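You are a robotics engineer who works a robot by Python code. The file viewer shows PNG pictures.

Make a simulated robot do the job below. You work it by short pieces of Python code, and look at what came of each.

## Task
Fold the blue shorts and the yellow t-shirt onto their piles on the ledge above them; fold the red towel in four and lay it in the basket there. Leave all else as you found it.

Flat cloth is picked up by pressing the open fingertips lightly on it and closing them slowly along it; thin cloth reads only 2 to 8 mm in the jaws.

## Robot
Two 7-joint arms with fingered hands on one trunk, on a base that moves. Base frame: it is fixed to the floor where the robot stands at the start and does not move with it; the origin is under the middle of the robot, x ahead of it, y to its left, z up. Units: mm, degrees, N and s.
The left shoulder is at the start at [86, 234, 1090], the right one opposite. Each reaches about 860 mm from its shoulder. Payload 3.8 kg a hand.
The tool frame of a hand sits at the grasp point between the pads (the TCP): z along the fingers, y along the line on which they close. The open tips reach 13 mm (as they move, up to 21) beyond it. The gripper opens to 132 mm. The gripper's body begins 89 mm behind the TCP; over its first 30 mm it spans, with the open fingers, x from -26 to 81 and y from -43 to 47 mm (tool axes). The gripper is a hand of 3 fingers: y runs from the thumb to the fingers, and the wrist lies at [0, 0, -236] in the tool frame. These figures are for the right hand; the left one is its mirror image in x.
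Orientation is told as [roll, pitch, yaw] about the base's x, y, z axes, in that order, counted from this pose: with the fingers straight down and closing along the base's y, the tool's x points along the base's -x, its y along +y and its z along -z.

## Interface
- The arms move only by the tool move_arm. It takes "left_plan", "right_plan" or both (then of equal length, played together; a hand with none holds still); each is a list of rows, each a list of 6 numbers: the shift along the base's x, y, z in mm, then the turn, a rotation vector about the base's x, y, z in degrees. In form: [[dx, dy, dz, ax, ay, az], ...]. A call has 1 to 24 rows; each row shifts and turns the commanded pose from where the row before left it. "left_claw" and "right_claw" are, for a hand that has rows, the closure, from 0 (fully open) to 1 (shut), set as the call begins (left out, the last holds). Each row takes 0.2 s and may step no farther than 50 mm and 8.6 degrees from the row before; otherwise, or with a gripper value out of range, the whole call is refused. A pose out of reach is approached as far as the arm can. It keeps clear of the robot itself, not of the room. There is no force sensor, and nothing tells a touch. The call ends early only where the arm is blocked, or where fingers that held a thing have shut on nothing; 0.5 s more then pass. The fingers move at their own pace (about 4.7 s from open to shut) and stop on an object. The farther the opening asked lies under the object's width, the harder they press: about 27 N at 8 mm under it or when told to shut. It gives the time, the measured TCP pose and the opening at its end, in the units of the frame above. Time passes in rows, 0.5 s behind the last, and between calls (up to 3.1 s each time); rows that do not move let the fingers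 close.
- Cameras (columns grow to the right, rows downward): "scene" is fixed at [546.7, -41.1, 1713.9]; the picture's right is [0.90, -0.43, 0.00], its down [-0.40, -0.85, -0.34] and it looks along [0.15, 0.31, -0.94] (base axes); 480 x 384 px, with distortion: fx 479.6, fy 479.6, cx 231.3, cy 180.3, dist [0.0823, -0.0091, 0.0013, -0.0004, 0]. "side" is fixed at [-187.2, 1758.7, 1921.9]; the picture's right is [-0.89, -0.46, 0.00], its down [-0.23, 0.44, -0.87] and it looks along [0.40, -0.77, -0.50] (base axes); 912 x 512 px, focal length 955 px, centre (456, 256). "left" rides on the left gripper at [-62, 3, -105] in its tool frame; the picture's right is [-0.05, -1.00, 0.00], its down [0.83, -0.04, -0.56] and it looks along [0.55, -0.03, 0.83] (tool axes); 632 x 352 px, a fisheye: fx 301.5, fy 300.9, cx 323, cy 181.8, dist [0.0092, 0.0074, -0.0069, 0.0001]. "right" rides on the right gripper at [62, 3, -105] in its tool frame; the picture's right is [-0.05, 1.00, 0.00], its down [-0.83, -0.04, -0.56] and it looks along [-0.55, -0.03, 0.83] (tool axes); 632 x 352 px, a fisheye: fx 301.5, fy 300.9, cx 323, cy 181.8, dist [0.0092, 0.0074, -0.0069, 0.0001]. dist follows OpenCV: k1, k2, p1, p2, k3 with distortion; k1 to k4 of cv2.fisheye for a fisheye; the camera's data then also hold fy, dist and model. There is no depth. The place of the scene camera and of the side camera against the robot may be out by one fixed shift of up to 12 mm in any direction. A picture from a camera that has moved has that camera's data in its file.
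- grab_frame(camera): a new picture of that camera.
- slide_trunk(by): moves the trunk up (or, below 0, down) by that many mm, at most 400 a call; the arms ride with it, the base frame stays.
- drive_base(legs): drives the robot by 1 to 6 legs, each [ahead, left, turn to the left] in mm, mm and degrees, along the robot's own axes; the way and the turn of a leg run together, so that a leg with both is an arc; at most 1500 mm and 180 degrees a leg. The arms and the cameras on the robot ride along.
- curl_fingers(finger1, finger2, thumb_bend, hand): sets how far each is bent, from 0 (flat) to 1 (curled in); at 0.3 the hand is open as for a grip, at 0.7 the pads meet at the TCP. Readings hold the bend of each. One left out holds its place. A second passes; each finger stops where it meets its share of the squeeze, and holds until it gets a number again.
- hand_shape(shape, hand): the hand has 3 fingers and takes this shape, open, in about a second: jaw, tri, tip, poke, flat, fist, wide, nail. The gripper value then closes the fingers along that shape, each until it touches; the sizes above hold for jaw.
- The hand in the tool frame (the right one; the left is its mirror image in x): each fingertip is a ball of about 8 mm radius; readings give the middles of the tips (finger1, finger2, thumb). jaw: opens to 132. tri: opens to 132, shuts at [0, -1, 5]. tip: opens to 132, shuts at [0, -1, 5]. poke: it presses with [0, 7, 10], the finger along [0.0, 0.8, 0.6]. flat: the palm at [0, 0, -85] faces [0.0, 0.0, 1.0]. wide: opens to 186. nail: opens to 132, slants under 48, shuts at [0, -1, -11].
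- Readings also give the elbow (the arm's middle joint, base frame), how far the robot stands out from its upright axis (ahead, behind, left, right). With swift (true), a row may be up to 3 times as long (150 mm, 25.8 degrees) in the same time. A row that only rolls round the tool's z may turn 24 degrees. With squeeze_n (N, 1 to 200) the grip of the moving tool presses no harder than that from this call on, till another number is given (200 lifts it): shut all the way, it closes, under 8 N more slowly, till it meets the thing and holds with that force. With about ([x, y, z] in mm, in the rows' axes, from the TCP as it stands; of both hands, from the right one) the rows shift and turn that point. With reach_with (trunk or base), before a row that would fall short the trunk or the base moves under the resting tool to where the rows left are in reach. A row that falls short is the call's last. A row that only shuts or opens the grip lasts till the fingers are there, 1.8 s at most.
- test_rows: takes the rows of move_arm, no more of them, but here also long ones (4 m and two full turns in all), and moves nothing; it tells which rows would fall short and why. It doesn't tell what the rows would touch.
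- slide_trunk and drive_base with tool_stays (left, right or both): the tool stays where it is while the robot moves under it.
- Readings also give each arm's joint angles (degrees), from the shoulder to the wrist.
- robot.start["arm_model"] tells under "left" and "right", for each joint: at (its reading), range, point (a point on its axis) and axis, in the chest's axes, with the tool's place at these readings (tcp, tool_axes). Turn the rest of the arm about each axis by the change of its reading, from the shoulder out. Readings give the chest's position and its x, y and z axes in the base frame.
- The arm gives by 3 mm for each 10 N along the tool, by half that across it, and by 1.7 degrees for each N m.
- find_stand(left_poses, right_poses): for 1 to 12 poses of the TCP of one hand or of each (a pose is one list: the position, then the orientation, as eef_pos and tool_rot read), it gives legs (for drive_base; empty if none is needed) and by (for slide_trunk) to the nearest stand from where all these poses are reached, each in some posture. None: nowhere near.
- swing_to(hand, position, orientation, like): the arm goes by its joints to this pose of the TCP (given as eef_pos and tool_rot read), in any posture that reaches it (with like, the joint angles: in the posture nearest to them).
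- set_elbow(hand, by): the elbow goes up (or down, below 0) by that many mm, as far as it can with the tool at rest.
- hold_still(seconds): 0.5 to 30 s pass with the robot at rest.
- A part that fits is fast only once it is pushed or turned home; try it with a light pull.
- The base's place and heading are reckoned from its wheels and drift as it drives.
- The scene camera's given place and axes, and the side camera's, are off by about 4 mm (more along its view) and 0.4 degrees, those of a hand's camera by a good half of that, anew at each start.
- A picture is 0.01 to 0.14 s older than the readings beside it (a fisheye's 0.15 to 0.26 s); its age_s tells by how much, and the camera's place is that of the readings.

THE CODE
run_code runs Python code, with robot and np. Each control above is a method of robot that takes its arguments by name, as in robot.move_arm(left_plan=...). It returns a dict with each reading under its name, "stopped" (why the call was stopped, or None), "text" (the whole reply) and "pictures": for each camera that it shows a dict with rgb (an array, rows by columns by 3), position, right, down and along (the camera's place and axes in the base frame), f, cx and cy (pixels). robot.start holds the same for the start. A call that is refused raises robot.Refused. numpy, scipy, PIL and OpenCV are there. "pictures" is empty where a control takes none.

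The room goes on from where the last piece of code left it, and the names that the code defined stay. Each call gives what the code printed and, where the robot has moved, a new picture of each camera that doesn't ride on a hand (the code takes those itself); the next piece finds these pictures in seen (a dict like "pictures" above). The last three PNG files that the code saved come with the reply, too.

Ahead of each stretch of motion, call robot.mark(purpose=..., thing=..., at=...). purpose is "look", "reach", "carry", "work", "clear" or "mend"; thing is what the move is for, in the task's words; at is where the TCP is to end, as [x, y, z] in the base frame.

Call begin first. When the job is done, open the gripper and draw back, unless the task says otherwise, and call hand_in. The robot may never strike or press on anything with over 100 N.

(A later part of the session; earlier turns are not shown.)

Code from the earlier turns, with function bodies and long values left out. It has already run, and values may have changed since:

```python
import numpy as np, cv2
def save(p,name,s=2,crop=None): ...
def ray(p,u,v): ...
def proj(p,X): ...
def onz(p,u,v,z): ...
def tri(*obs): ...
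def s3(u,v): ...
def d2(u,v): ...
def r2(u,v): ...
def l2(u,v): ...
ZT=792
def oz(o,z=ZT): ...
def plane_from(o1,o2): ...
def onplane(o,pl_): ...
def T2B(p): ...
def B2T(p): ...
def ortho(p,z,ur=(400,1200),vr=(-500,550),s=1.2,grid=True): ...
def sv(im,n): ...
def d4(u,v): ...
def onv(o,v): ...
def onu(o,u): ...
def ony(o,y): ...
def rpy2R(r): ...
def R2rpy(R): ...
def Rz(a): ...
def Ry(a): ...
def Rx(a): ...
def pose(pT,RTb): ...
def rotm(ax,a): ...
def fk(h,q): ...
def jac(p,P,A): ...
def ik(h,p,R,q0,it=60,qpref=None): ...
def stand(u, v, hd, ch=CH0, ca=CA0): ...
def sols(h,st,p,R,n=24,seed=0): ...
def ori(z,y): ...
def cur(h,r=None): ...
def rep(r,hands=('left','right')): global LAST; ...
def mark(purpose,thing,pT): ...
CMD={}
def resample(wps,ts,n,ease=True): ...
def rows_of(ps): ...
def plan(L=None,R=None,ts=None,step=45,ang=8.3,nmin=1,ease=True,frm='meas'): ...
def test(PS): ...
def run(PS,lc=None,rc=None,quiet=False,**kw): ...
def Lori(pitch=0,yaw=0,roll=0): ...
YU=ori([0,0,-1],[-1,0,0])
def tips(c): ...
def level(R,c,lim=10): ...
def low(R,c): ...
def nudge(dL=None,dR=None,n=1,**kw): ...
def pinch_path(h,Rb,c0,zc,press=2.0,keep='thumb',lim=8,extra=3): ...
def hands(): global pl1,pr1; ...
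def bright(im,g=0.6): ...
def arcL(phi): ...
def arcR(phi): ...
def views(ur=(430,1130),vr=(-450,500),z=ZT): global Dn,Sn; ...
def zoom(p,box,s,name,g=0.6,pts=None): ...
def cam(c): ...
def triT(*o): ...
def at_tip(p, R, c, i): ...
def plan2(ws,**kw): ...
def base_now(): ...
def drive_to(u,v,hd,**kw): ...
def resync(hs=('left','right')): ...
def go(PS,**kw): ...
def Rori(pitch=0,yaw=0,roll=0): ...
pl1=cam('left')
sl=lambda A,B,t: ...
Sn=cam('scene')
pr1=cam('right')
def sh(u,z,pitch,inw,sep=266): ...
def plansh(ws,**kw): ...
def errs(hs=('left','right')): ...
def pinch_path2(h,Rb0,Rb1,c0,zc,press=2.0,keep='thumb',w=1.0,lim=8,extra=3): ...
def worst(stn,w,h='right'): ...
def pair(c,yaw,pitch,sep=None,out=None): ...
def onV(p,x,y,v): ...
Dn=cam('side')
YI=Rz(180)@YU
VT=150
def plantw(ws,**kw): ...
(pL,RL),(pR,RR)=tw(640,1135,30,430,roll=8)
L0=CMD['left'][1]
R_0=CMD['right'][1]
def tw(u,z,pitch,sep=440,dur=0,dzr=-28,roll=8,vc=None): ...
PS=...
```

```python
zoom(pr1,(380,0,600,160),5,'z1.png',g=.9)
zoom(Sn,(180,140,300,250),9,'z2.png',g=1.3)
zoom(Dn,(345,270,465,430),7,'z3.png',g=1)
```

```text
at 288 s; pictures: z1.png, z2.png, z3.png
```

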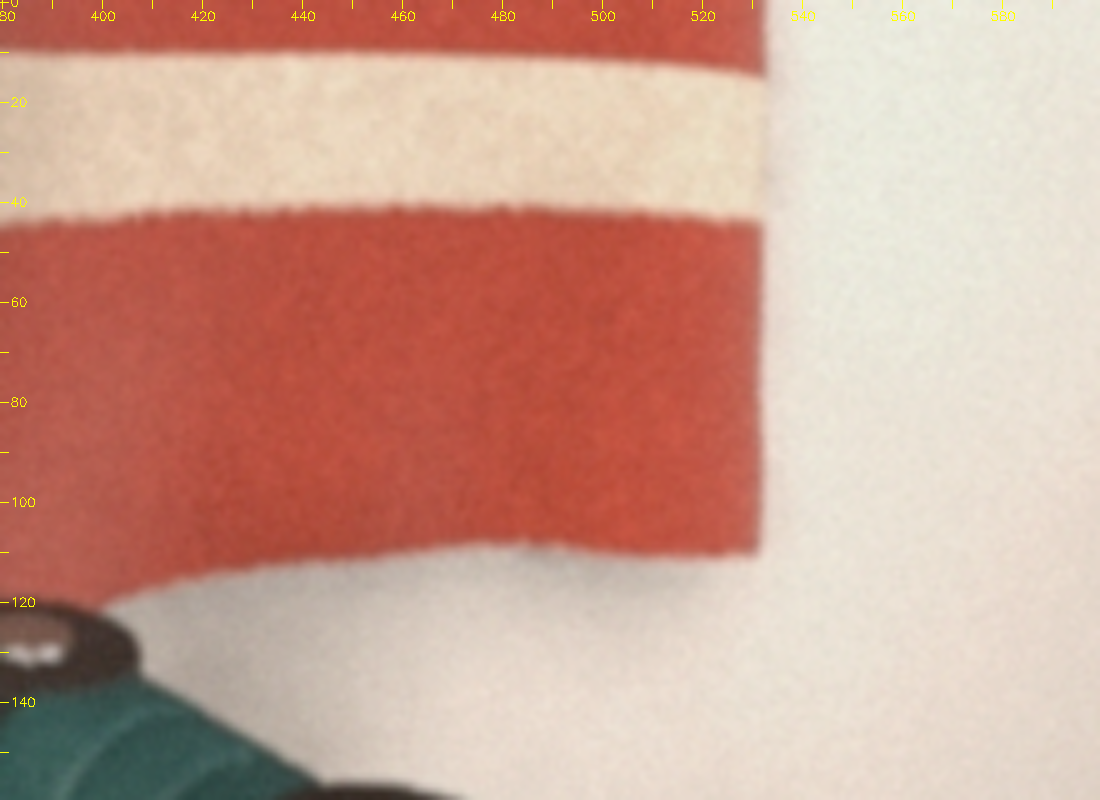

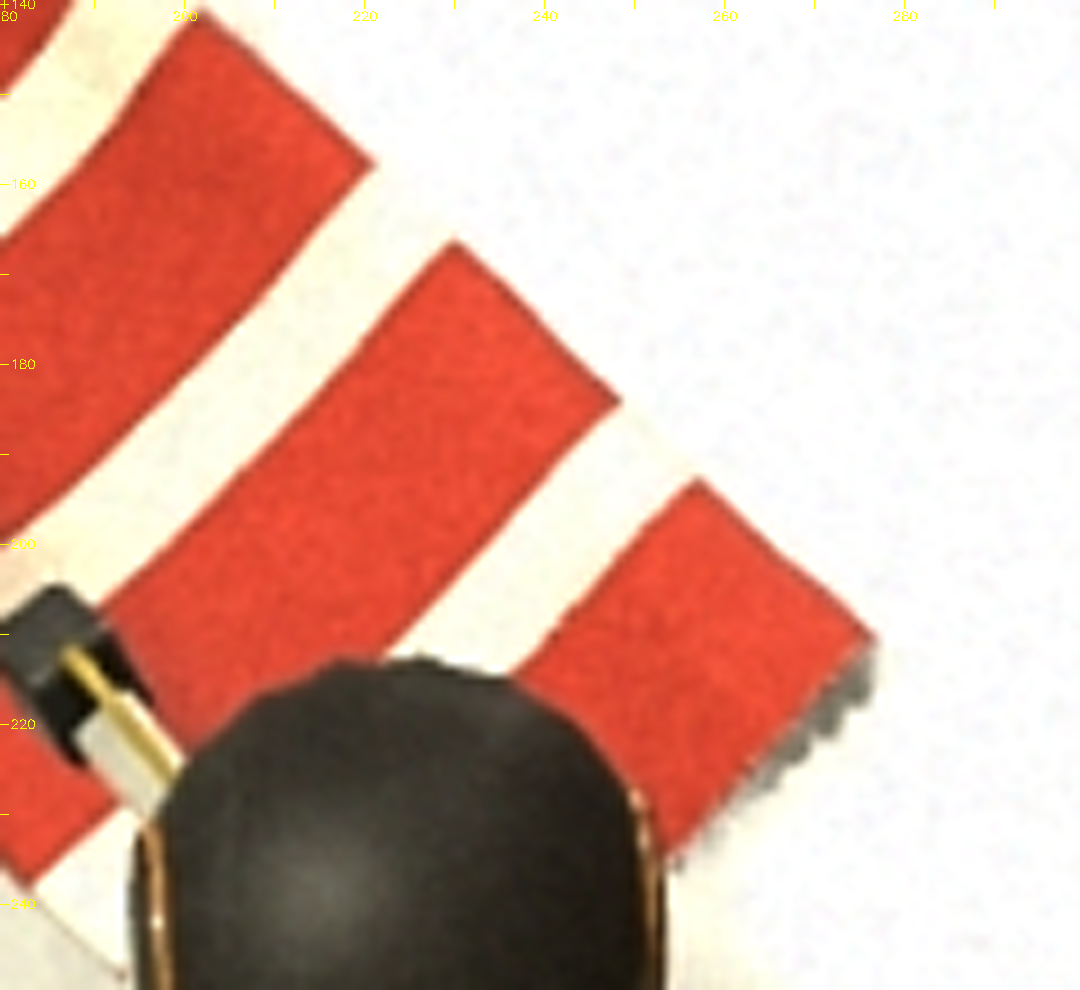

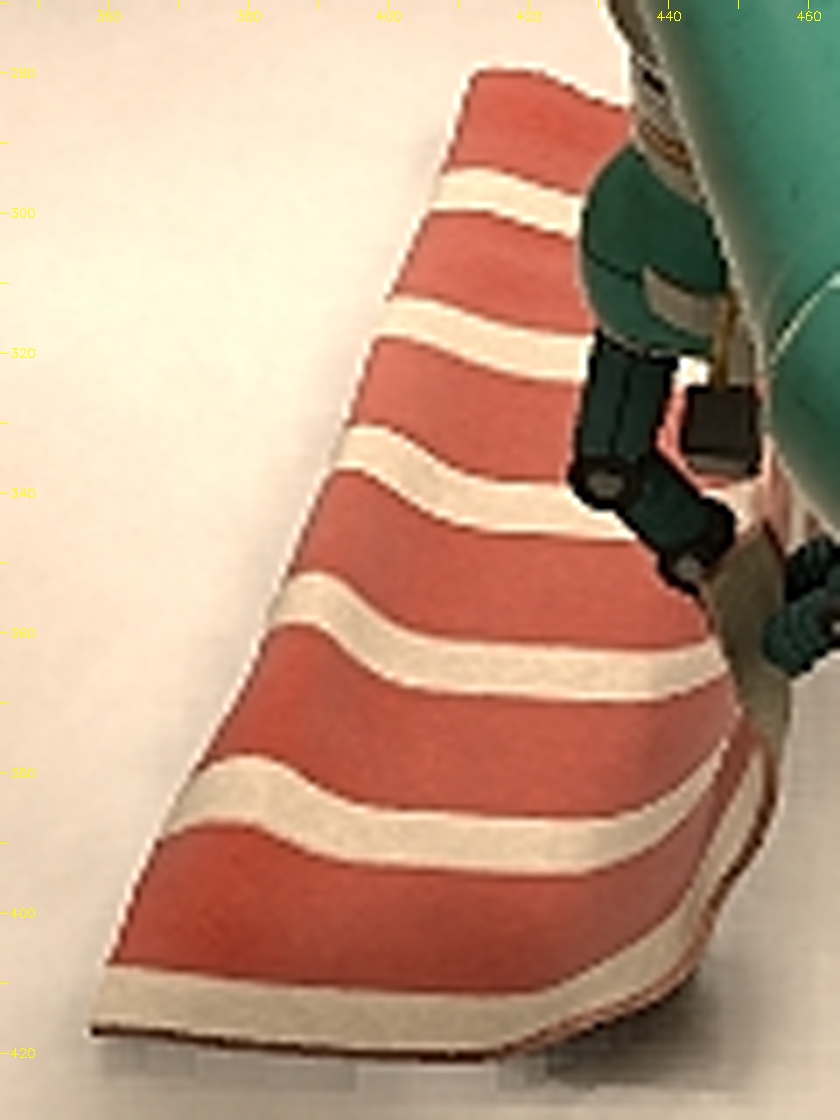

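```python
PS=plantw([(492,915,0,440,6,-27)],step=14)
r=go(PS); errs()
views(); hands()
sv(np.vstack([ortho(Sn,ZT+3,(450,820),(-150,450),2),ortho(Dn,ZT+3,(450,820),(-150,450),2)]),'o1.png')
zoom(Dn,(365,270,505,440),6,'z3.png',g=1)
```

```text
8 rows: every row is in reach
left T [492.1 370.  915. ] z [0.0, -0.14, -0.99] y [-1.0, 0.01, -0.01] open 0.0 elbow [ 405.  689. 1143.] q [100, 85, -59, 139, -76, 82, 78]
right T [501.8 -71.1 892.9] z [0.0, 0.14, -0.99] y [1.0, -0.0, -0.0] open 0.0 elbow [ 330. -346. 1161.] q [93, 100, -62, 137, -76, 76, -120]
t 289.7 base [76.2, 223.5, 17.2] chest [116.1, 233.4, 1080.5]
left err [0.1 0.  0. ] underside 899.1 [[-12.3, 6.5, 6.2], [11.9, 5.8, 6.3], [-0.8, -10.1, 4.8]] 0.0
right err [ 0.8 -1.1 -1.1] underside 879.6 [[12.6, 3.8, 3.8], [-11.9, 2.6, 3.7], [0.0, -10.6, 4.4]] 0.0
at 290 s; pictures: scene, side, hands.png, o1.png, z3.png
```

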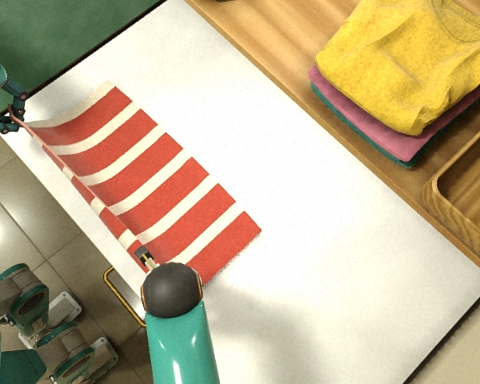

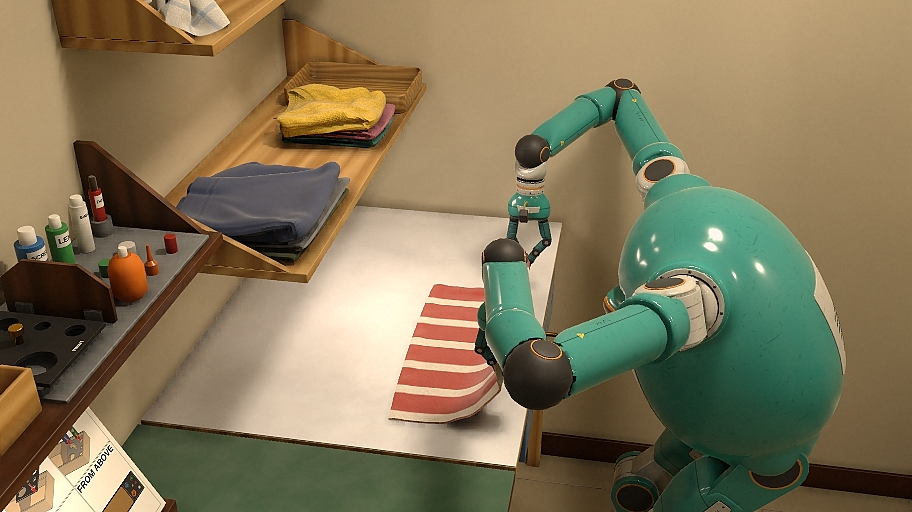

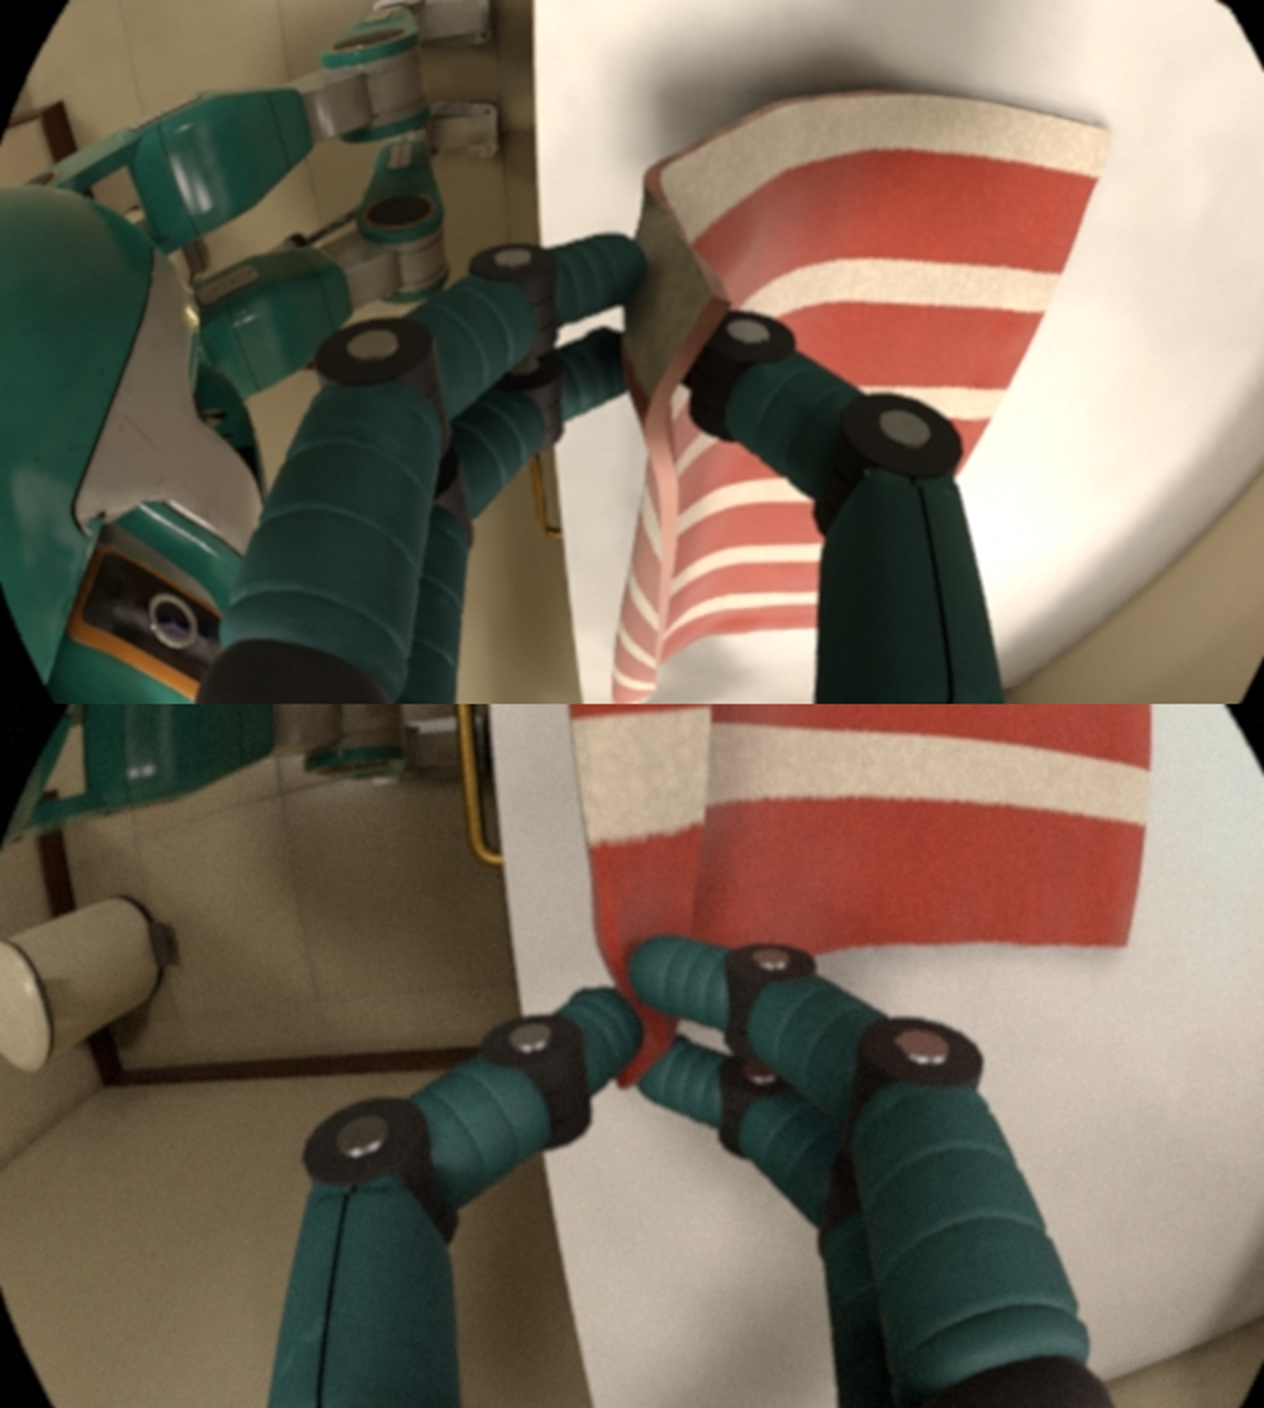

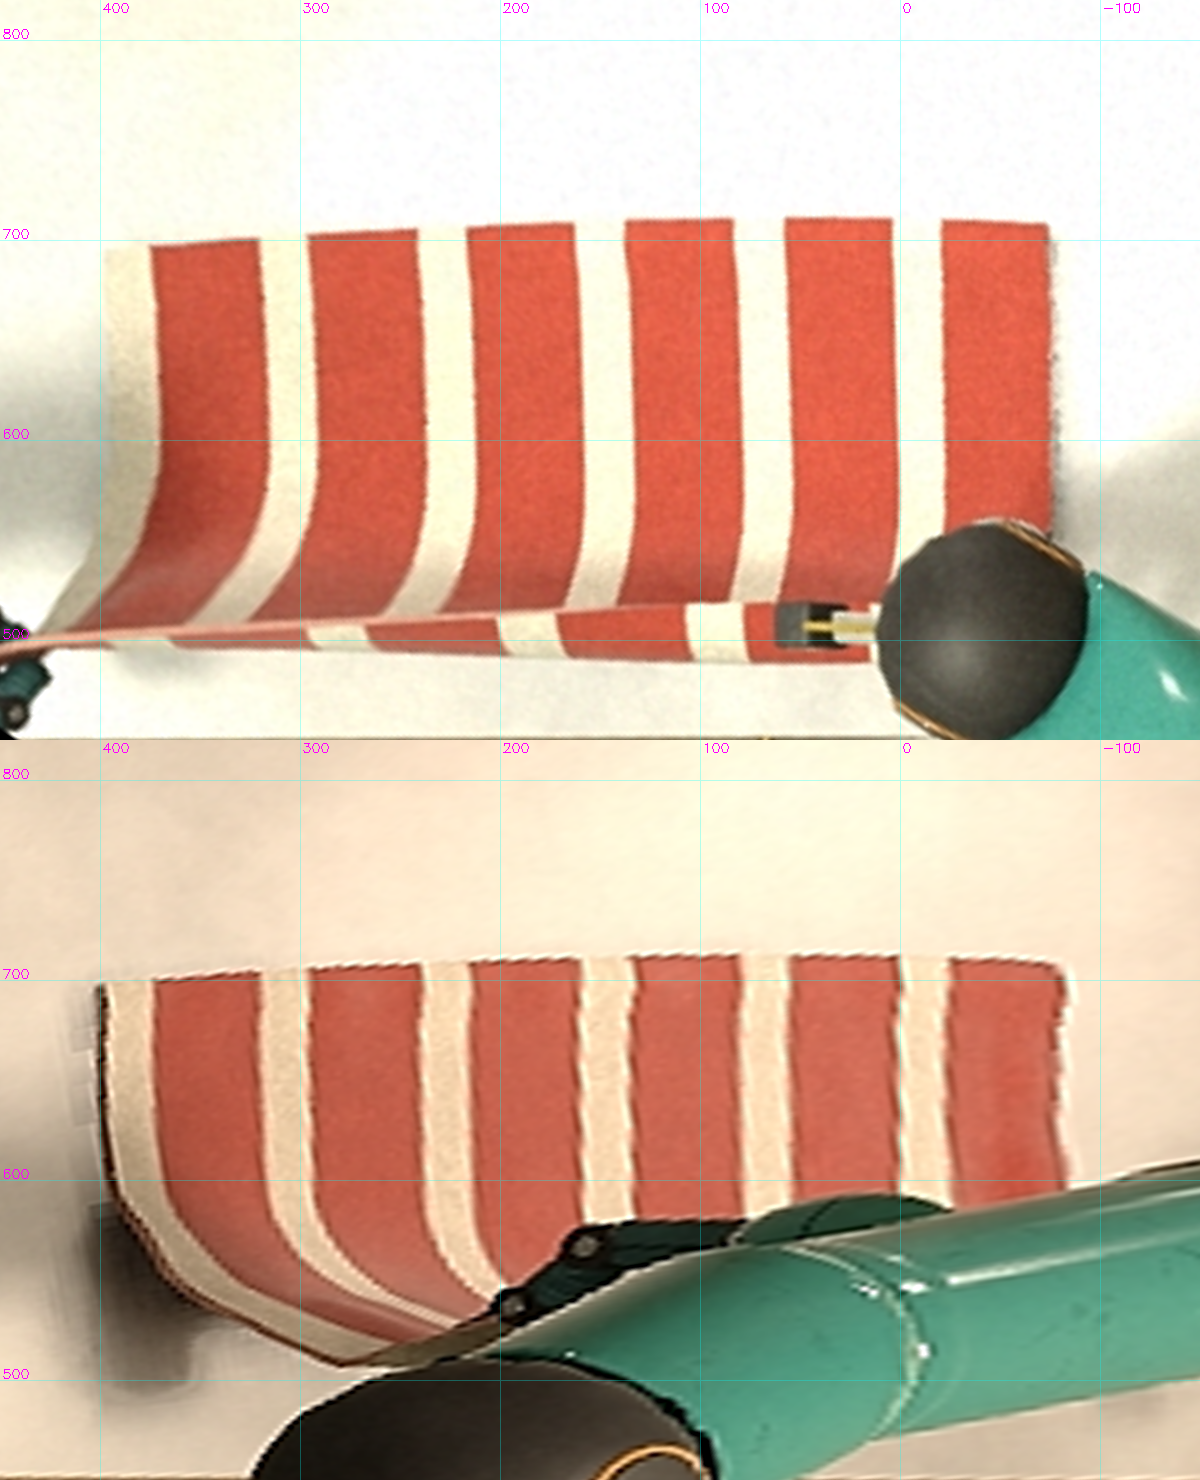

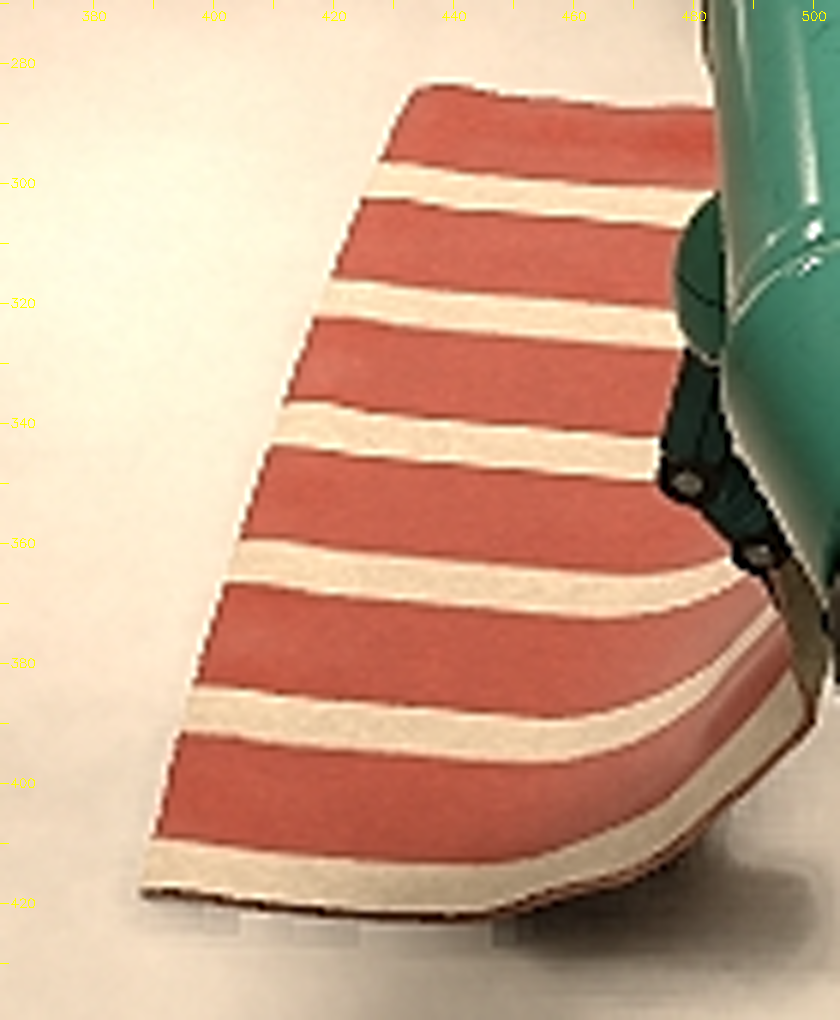

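```python
cL=B2T(onz(pl1,554,64,ZT-2)); cR=B2T(onz(pr1,563,120,ZT+5)); print(cL,cR)
print(B2T(onz(pl1,554,64,ZT+3)),B2T(onz(pr1,572,61,ZT+5)),B2T(onz(pr1,480,119,ZT+5)),B2T(onz(pl1,460,46,ZT-2)))
sv(np.hstack([ortho(pl1,ZT-2,(450,760),(200,450),2.5),ortho(pr1,ZT+5,(450,760),(-150,100),2.5)]),'o2.png')
zoom(pr1,(270,60,390,210),7,'z1.png',g=.8); zoom(pl1,(280,70,400,260),6,'z2.png',g=.8)
```

```text
[695.21 399.68 790.  ] [711.37 -74.35 797.  ]
[690.5  400.72 795.  ] [713.74 -21.6  797.  ] [621.79 -76.22 797.  ] [595.69 395.18 790.  ]
at 290 s; pictures: o2.png, z1.png, z2.png
```

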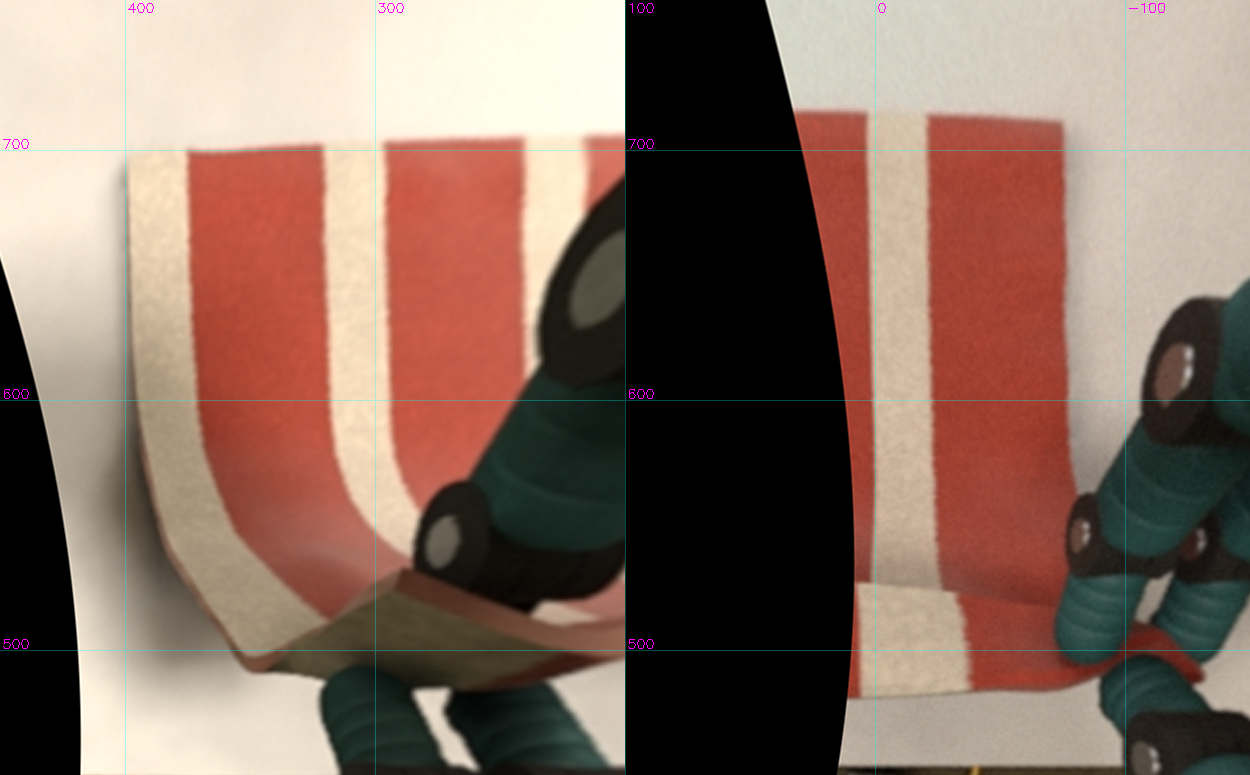

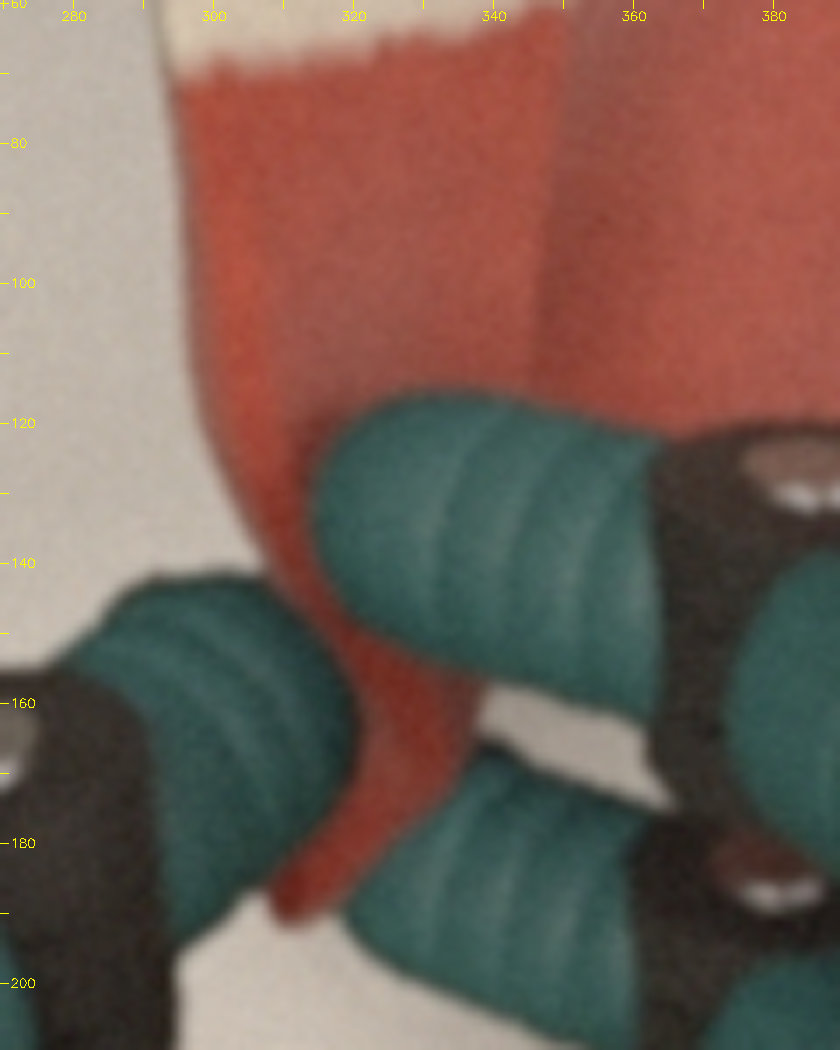

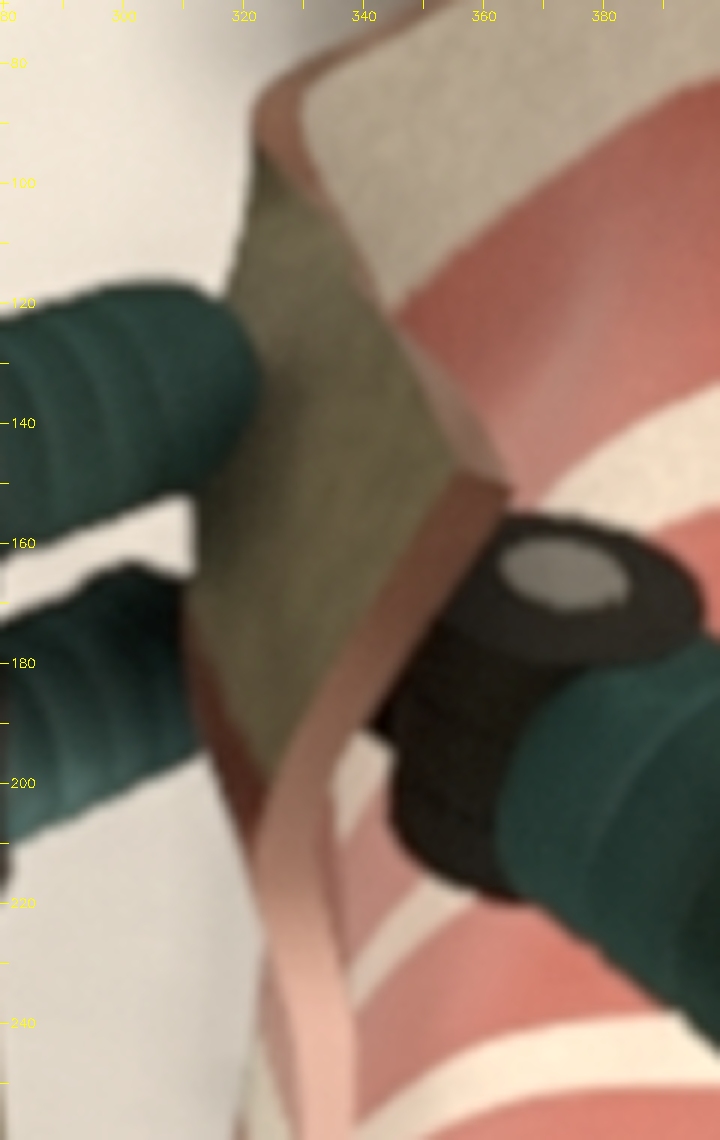

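```python
mark('work','red towel',(668,162,812))
def oL(p): return Ry(-p)@Rx(-6)@YU
def oR(p): return Ry(-p)@Rx(5)@YI
PS=plan(L=[((548,374,922),oL(-2)),((600,378,905),oL(-8)),((640,381,869),oL(-15)),((664,383,834),oL(-21)),((674,383,809),oL(-25))],
        R=[((556,-67,897),oR(0)),((600,-63,881),oR(-2)),((632,-60,853),oR(-5)),((653,-58,829),oR(-8)),((663,-58,815),oR(-10))],frm='cmd',step=20)
r=go(PS); errs()
views(); hands()
sv(np.vstack([ortho(Sn,ZT+6,(480,780),(-150,450),2),ortho(Dn,ZT+6,(480,780),(-150,450),2)]),'o1.png')
```

```text
15 rows: every row is in reach
left T [675.2 383.2 809.2] z [-0.42, -0.11, -0.9] y [-0.91, -0.0, 0.42] open 0.0 elbow [ 519.  560. 1056.] q [99, 51, -71, 66, -74, 100, 38]
right T [664.3 -59.6 815.5] z [-0.17, 0.09, -0.98] y [0.99, -0.0, -0.17] open 0.0 elbow [ 469. -261. 1083.] q [96, 68, -71, 90, -80, 87, -137]
t 293.8 base [76.2, 223.5, 17.2] chest [116.3, 233.4, 1078.8]
left err [1.2 0.2 0.2] underside 793.0 [[-12.3, 6.5, 6.2], [11.9, 5.8, 6.3], [-0.4, -9.0, 4.8]] 0.0
right err [ 1.3 -1.6  0.5] underside 801.0 [[11.6, 2.8, 4.3], [-12.3, 3.5, 5.0], [0.0, -10.6, 4.4]] 0.0
at 294 s; pictures: scene, side, hands.png, o1.png
```

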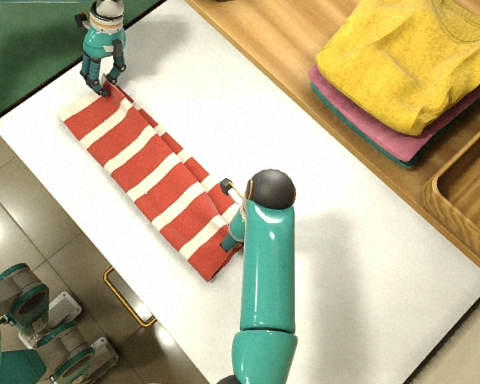

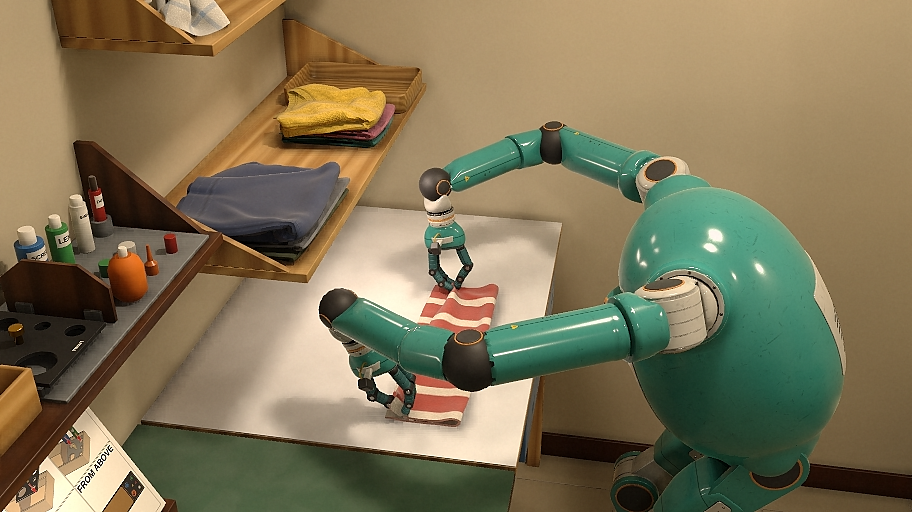

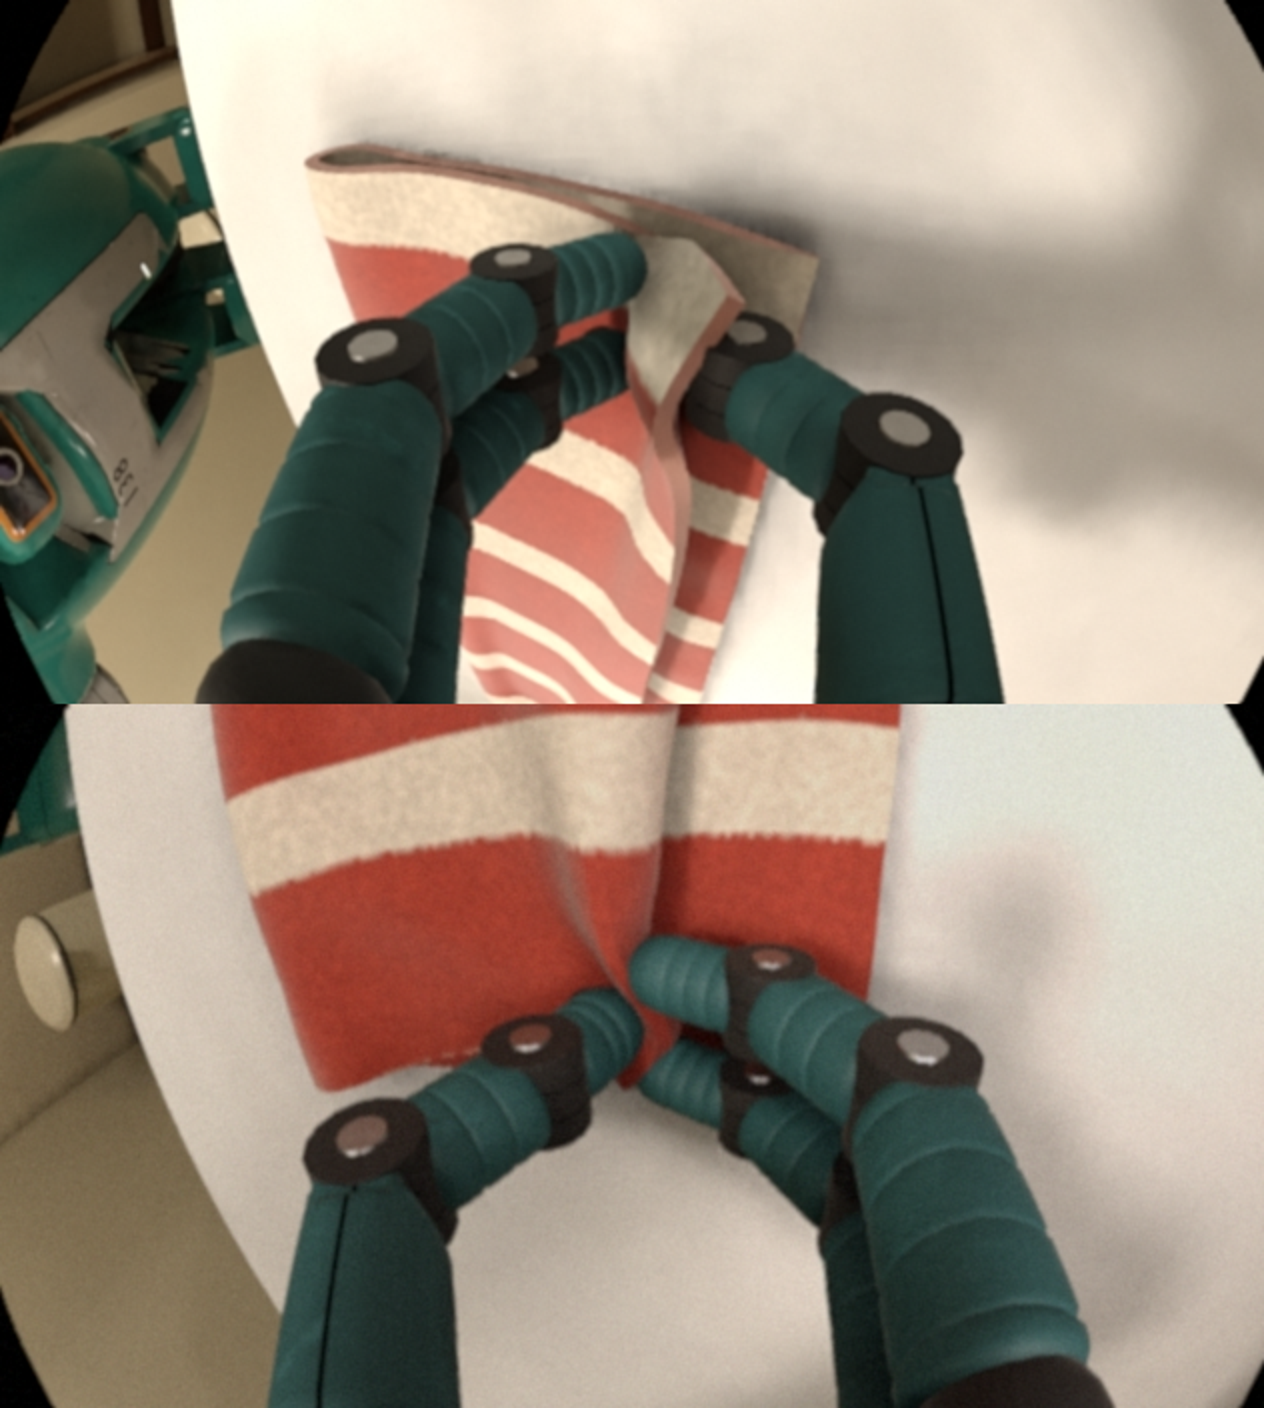

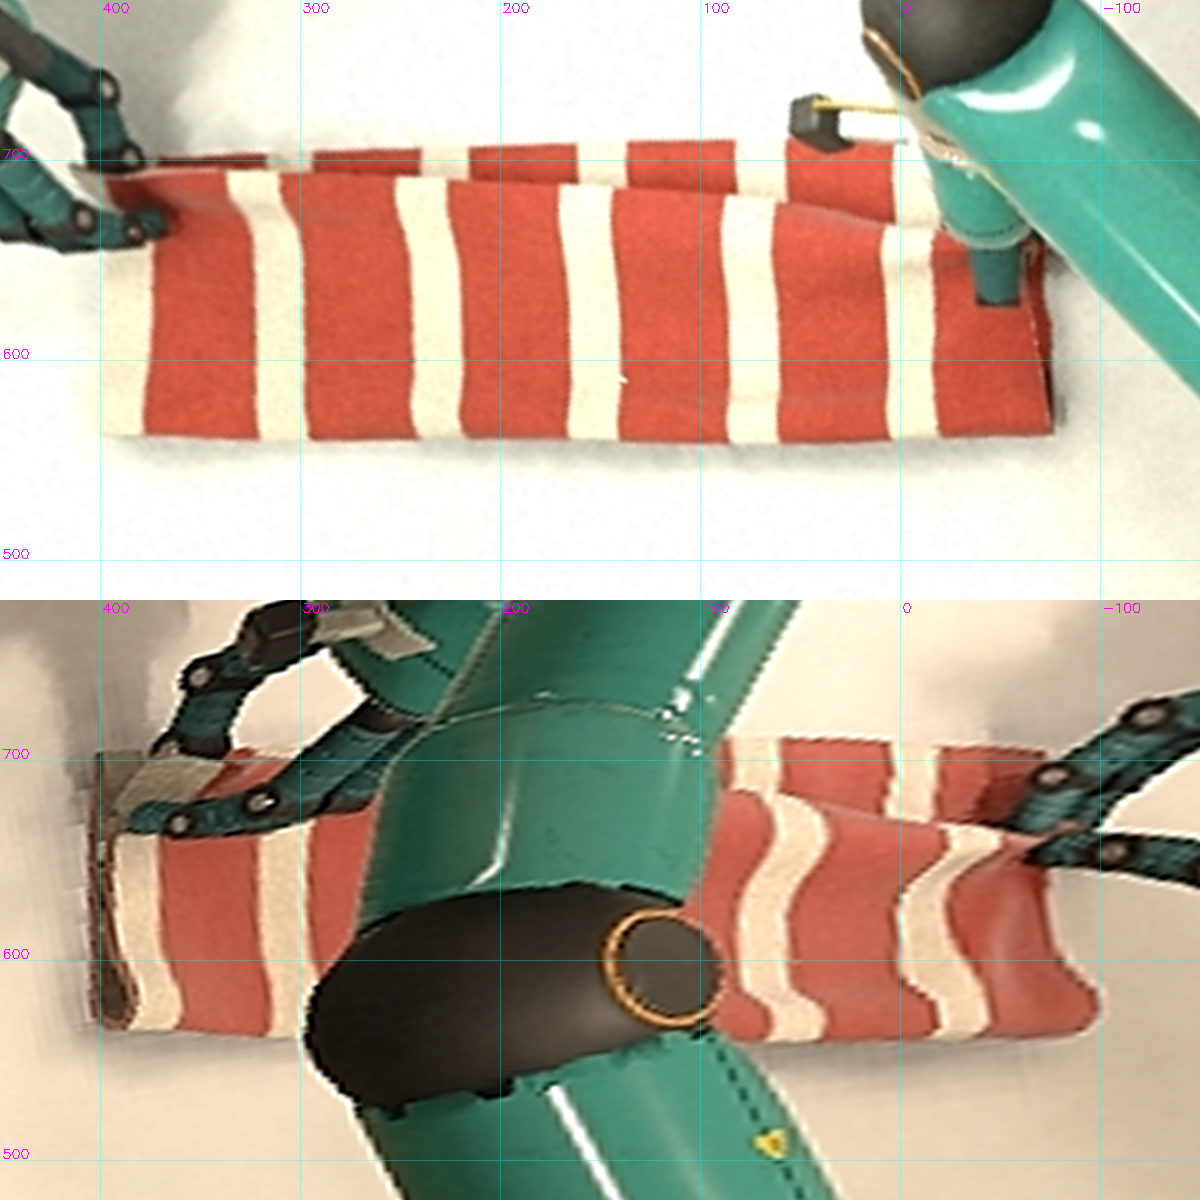

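```python
RbR=Ry(0)@Rx(0)@YI; RR=level(RbR,1,4)
PS=plan(R=[((662,-58,796.5+low(RR,1)),RR)],frm='cmd',step=10)
run(PS,quiet=True); errs()
hands(); zoom(pr1,(220,0,470,250),4,'z1.png',g=.8)
```

```text
left err [0.6 0.2 0.6] underside 793.4 [[-12.3, 6.5, 6.2], [11.9, 5.8, 6.3], [-0.4, -9.0, 4.8]] 0.0
right err [ 0.2 -0.1  3.3] underside 799.7 [[11.6, 2.8, 4.3], [-11.8, 3.8, 5.0], [0.3, -10.2, 3.3]] 0.0
at 295 s; pictures: scene, side, hands.png, z1.png
```

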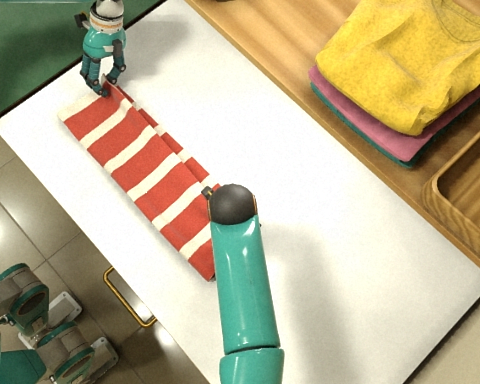

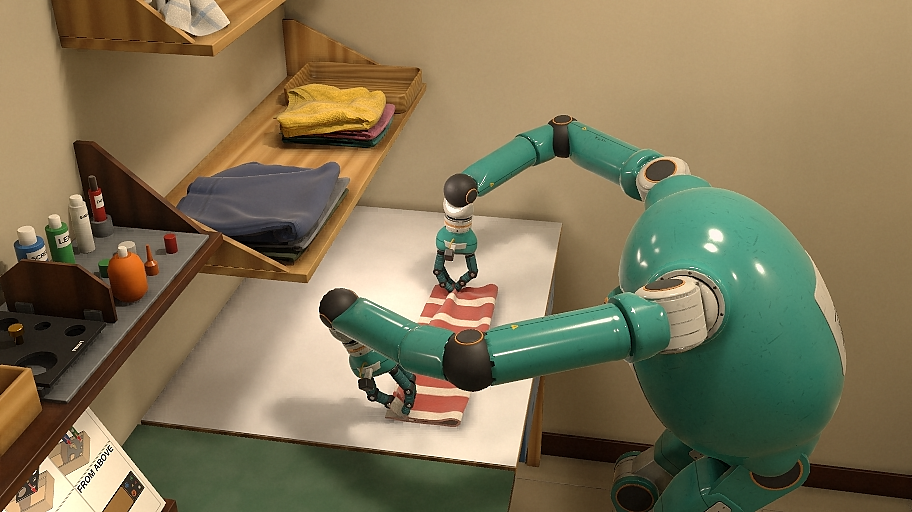

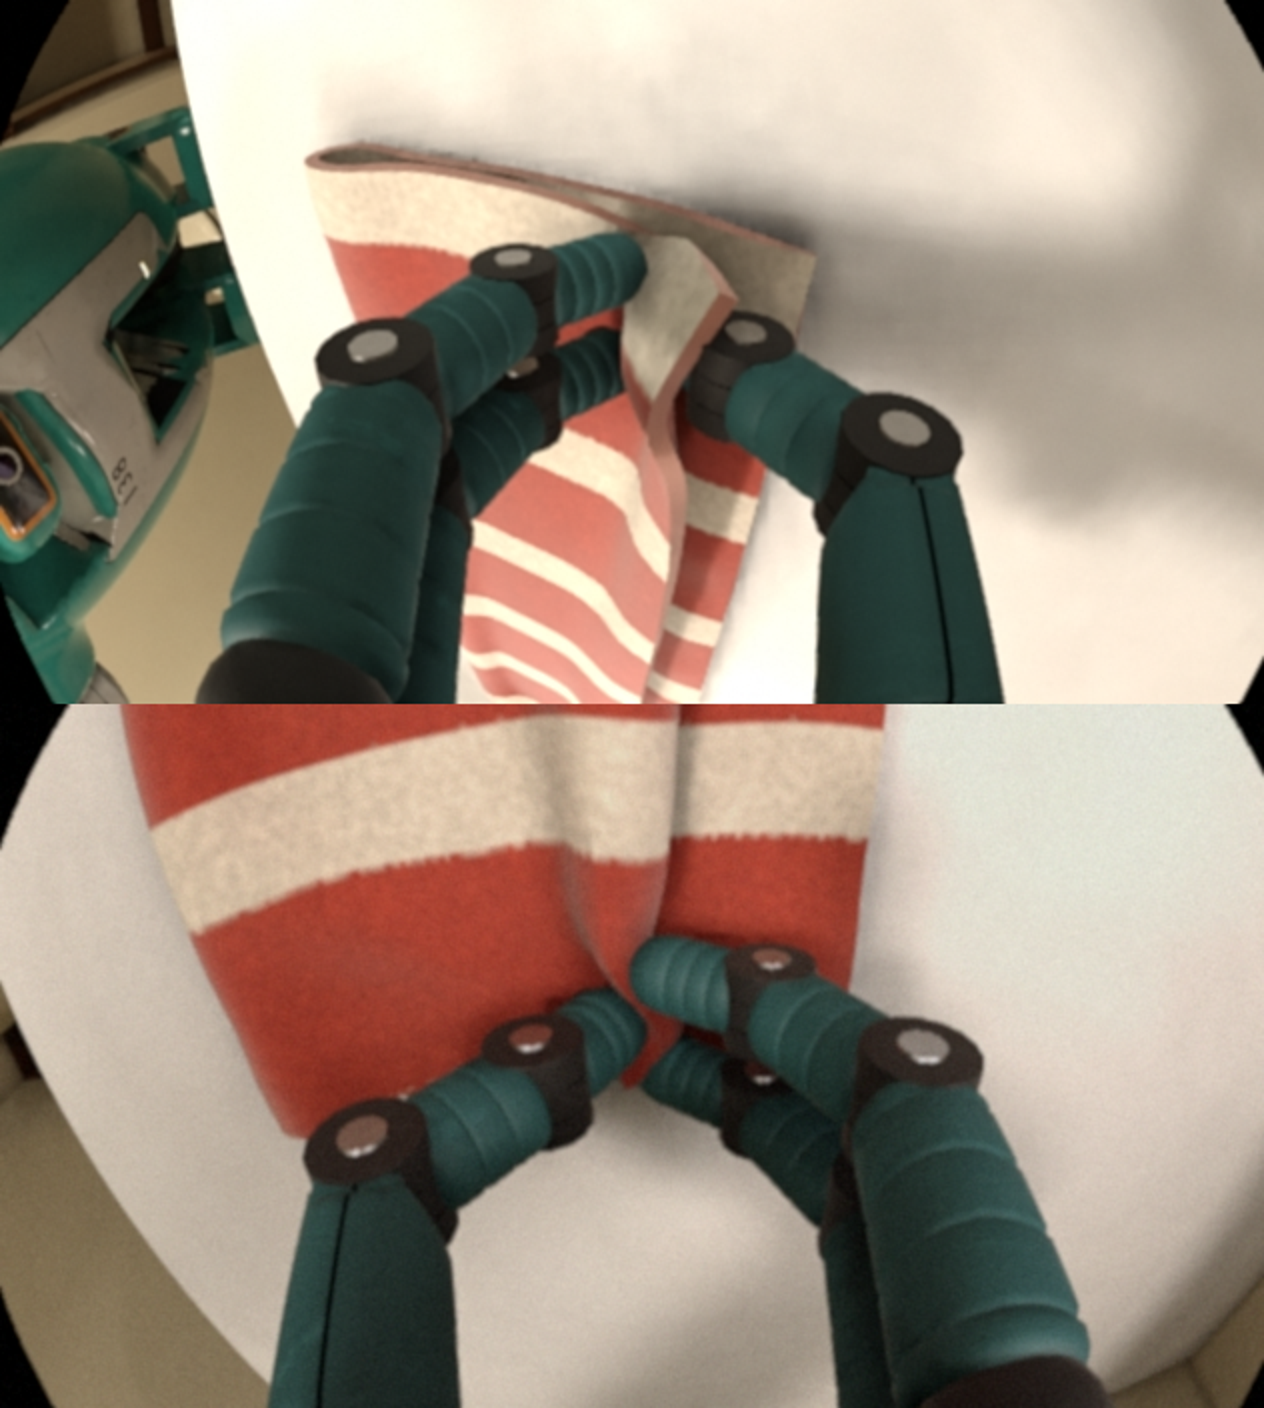

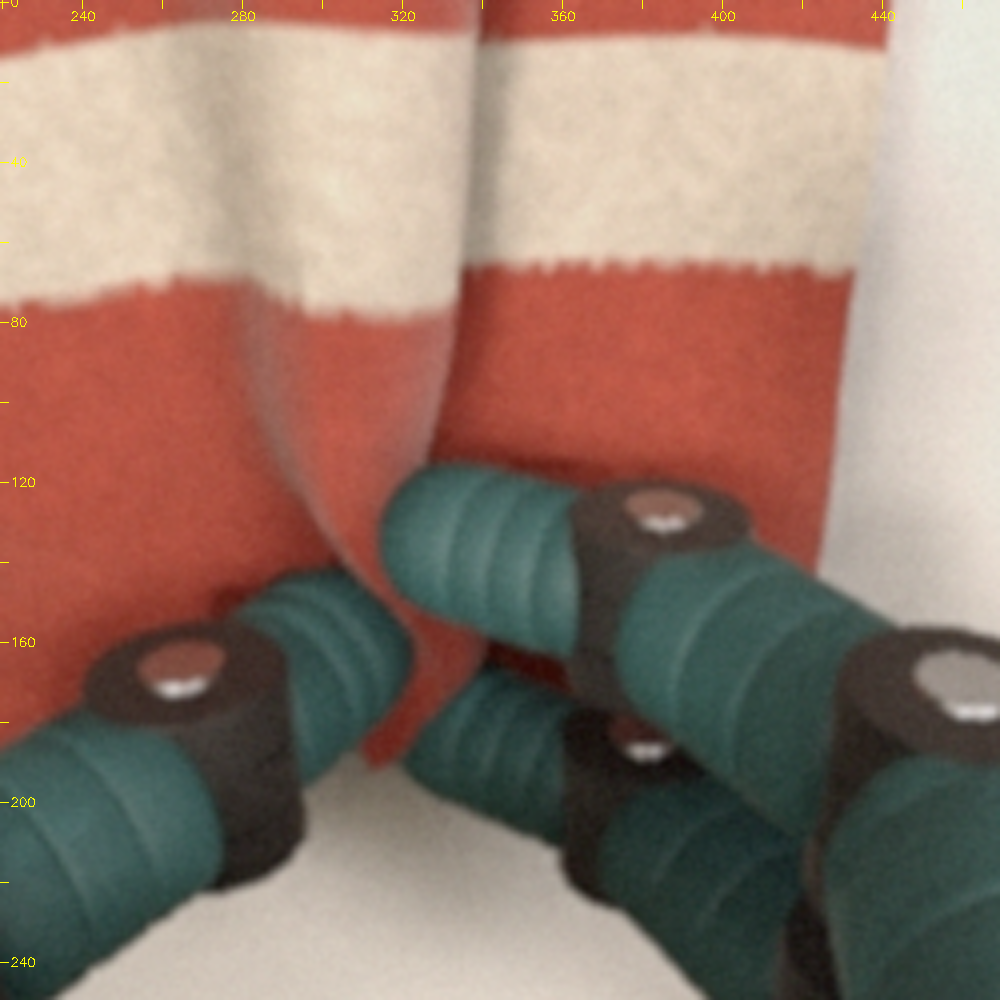

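```python
def open_path(h,Rb,c1,zc,press=1.0,keep='thumb',lim=4,extra=1):
    p0,R_0=CMD[h]; n=int(np.ceil((1-c1)*4.7/.2)); ps=[(p0,R_0)]
    def anchor(R,c):
        t=tips(c)@R.T
        return {'thumb':t[2],'fingers':(t[0]+t[1])/2,'mid':np.zeros(3)}[keep]
    a0=p0+anchor(R_0,1)
    for i in range(1,n+1+extra):
        c=max(c1,1-i*.2/4.7); R=level(Rb,c,lim); p=a0-anchor(R,c); p[2]=zc+low(R,c)-press; ps.append((p,R))
    return ps
mark('clear','red towel',(690,-58,815))
psR=open_path('right',RbR,.68,799.7,press=1.0)
n=len(psR)-1; p0,R_0=CMD['left']
psL=[(p0+np.array([14,0,10])*min(1,i/(n-1)),R_0) for i in range(n+1)]
r=run({'left':psL,'right':psR},lc=.68,rc=.68); errs()
views(); hands()
sv(np.vstack([ortho(Sn,ZT+6,(480,780),(-150,450),2),ortho(Dn,ZT+6,(480,780),(-150,450),2)]),'o1.png')
```

```text
left T [689.2 383.2 818.9] z [-0.42, -0.11, -0.9] y [-0.91, -0.0, 0.42] open 42.6 elbow [ 525.  546. 1060.] q [101, 49, -71, 60, -74, 102, 36]
right T [683.  -59.2 813.2] z [0.02, -0.01, -1.0] y [1.0, 0.0, 0.02] open 42.6 elbow [ 466. -265. 1088.] q [97, 70, -72, 97, -92, 82, -130]
t 296.9 base [76.2, 223.5, 17.2] chest [115.5, 233.6, 1078.7]
left err [ 1.2  0.2 -0.1] underside 795.0 [[-12.2, 29.9, 5.2], [11.8, 29.5, 5.0], [0.1, -29.5, 3.8]] 42.6
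right err [-0.3 -1.2  1.9] underside 799.7 [[12.4, 28.3, 5.2], [-12.6, 29.1, 4.9], [0.7, -31.3, 5.0]] 42.6
at 297 s; pictures: scene, side, hands.png, o1.png
```

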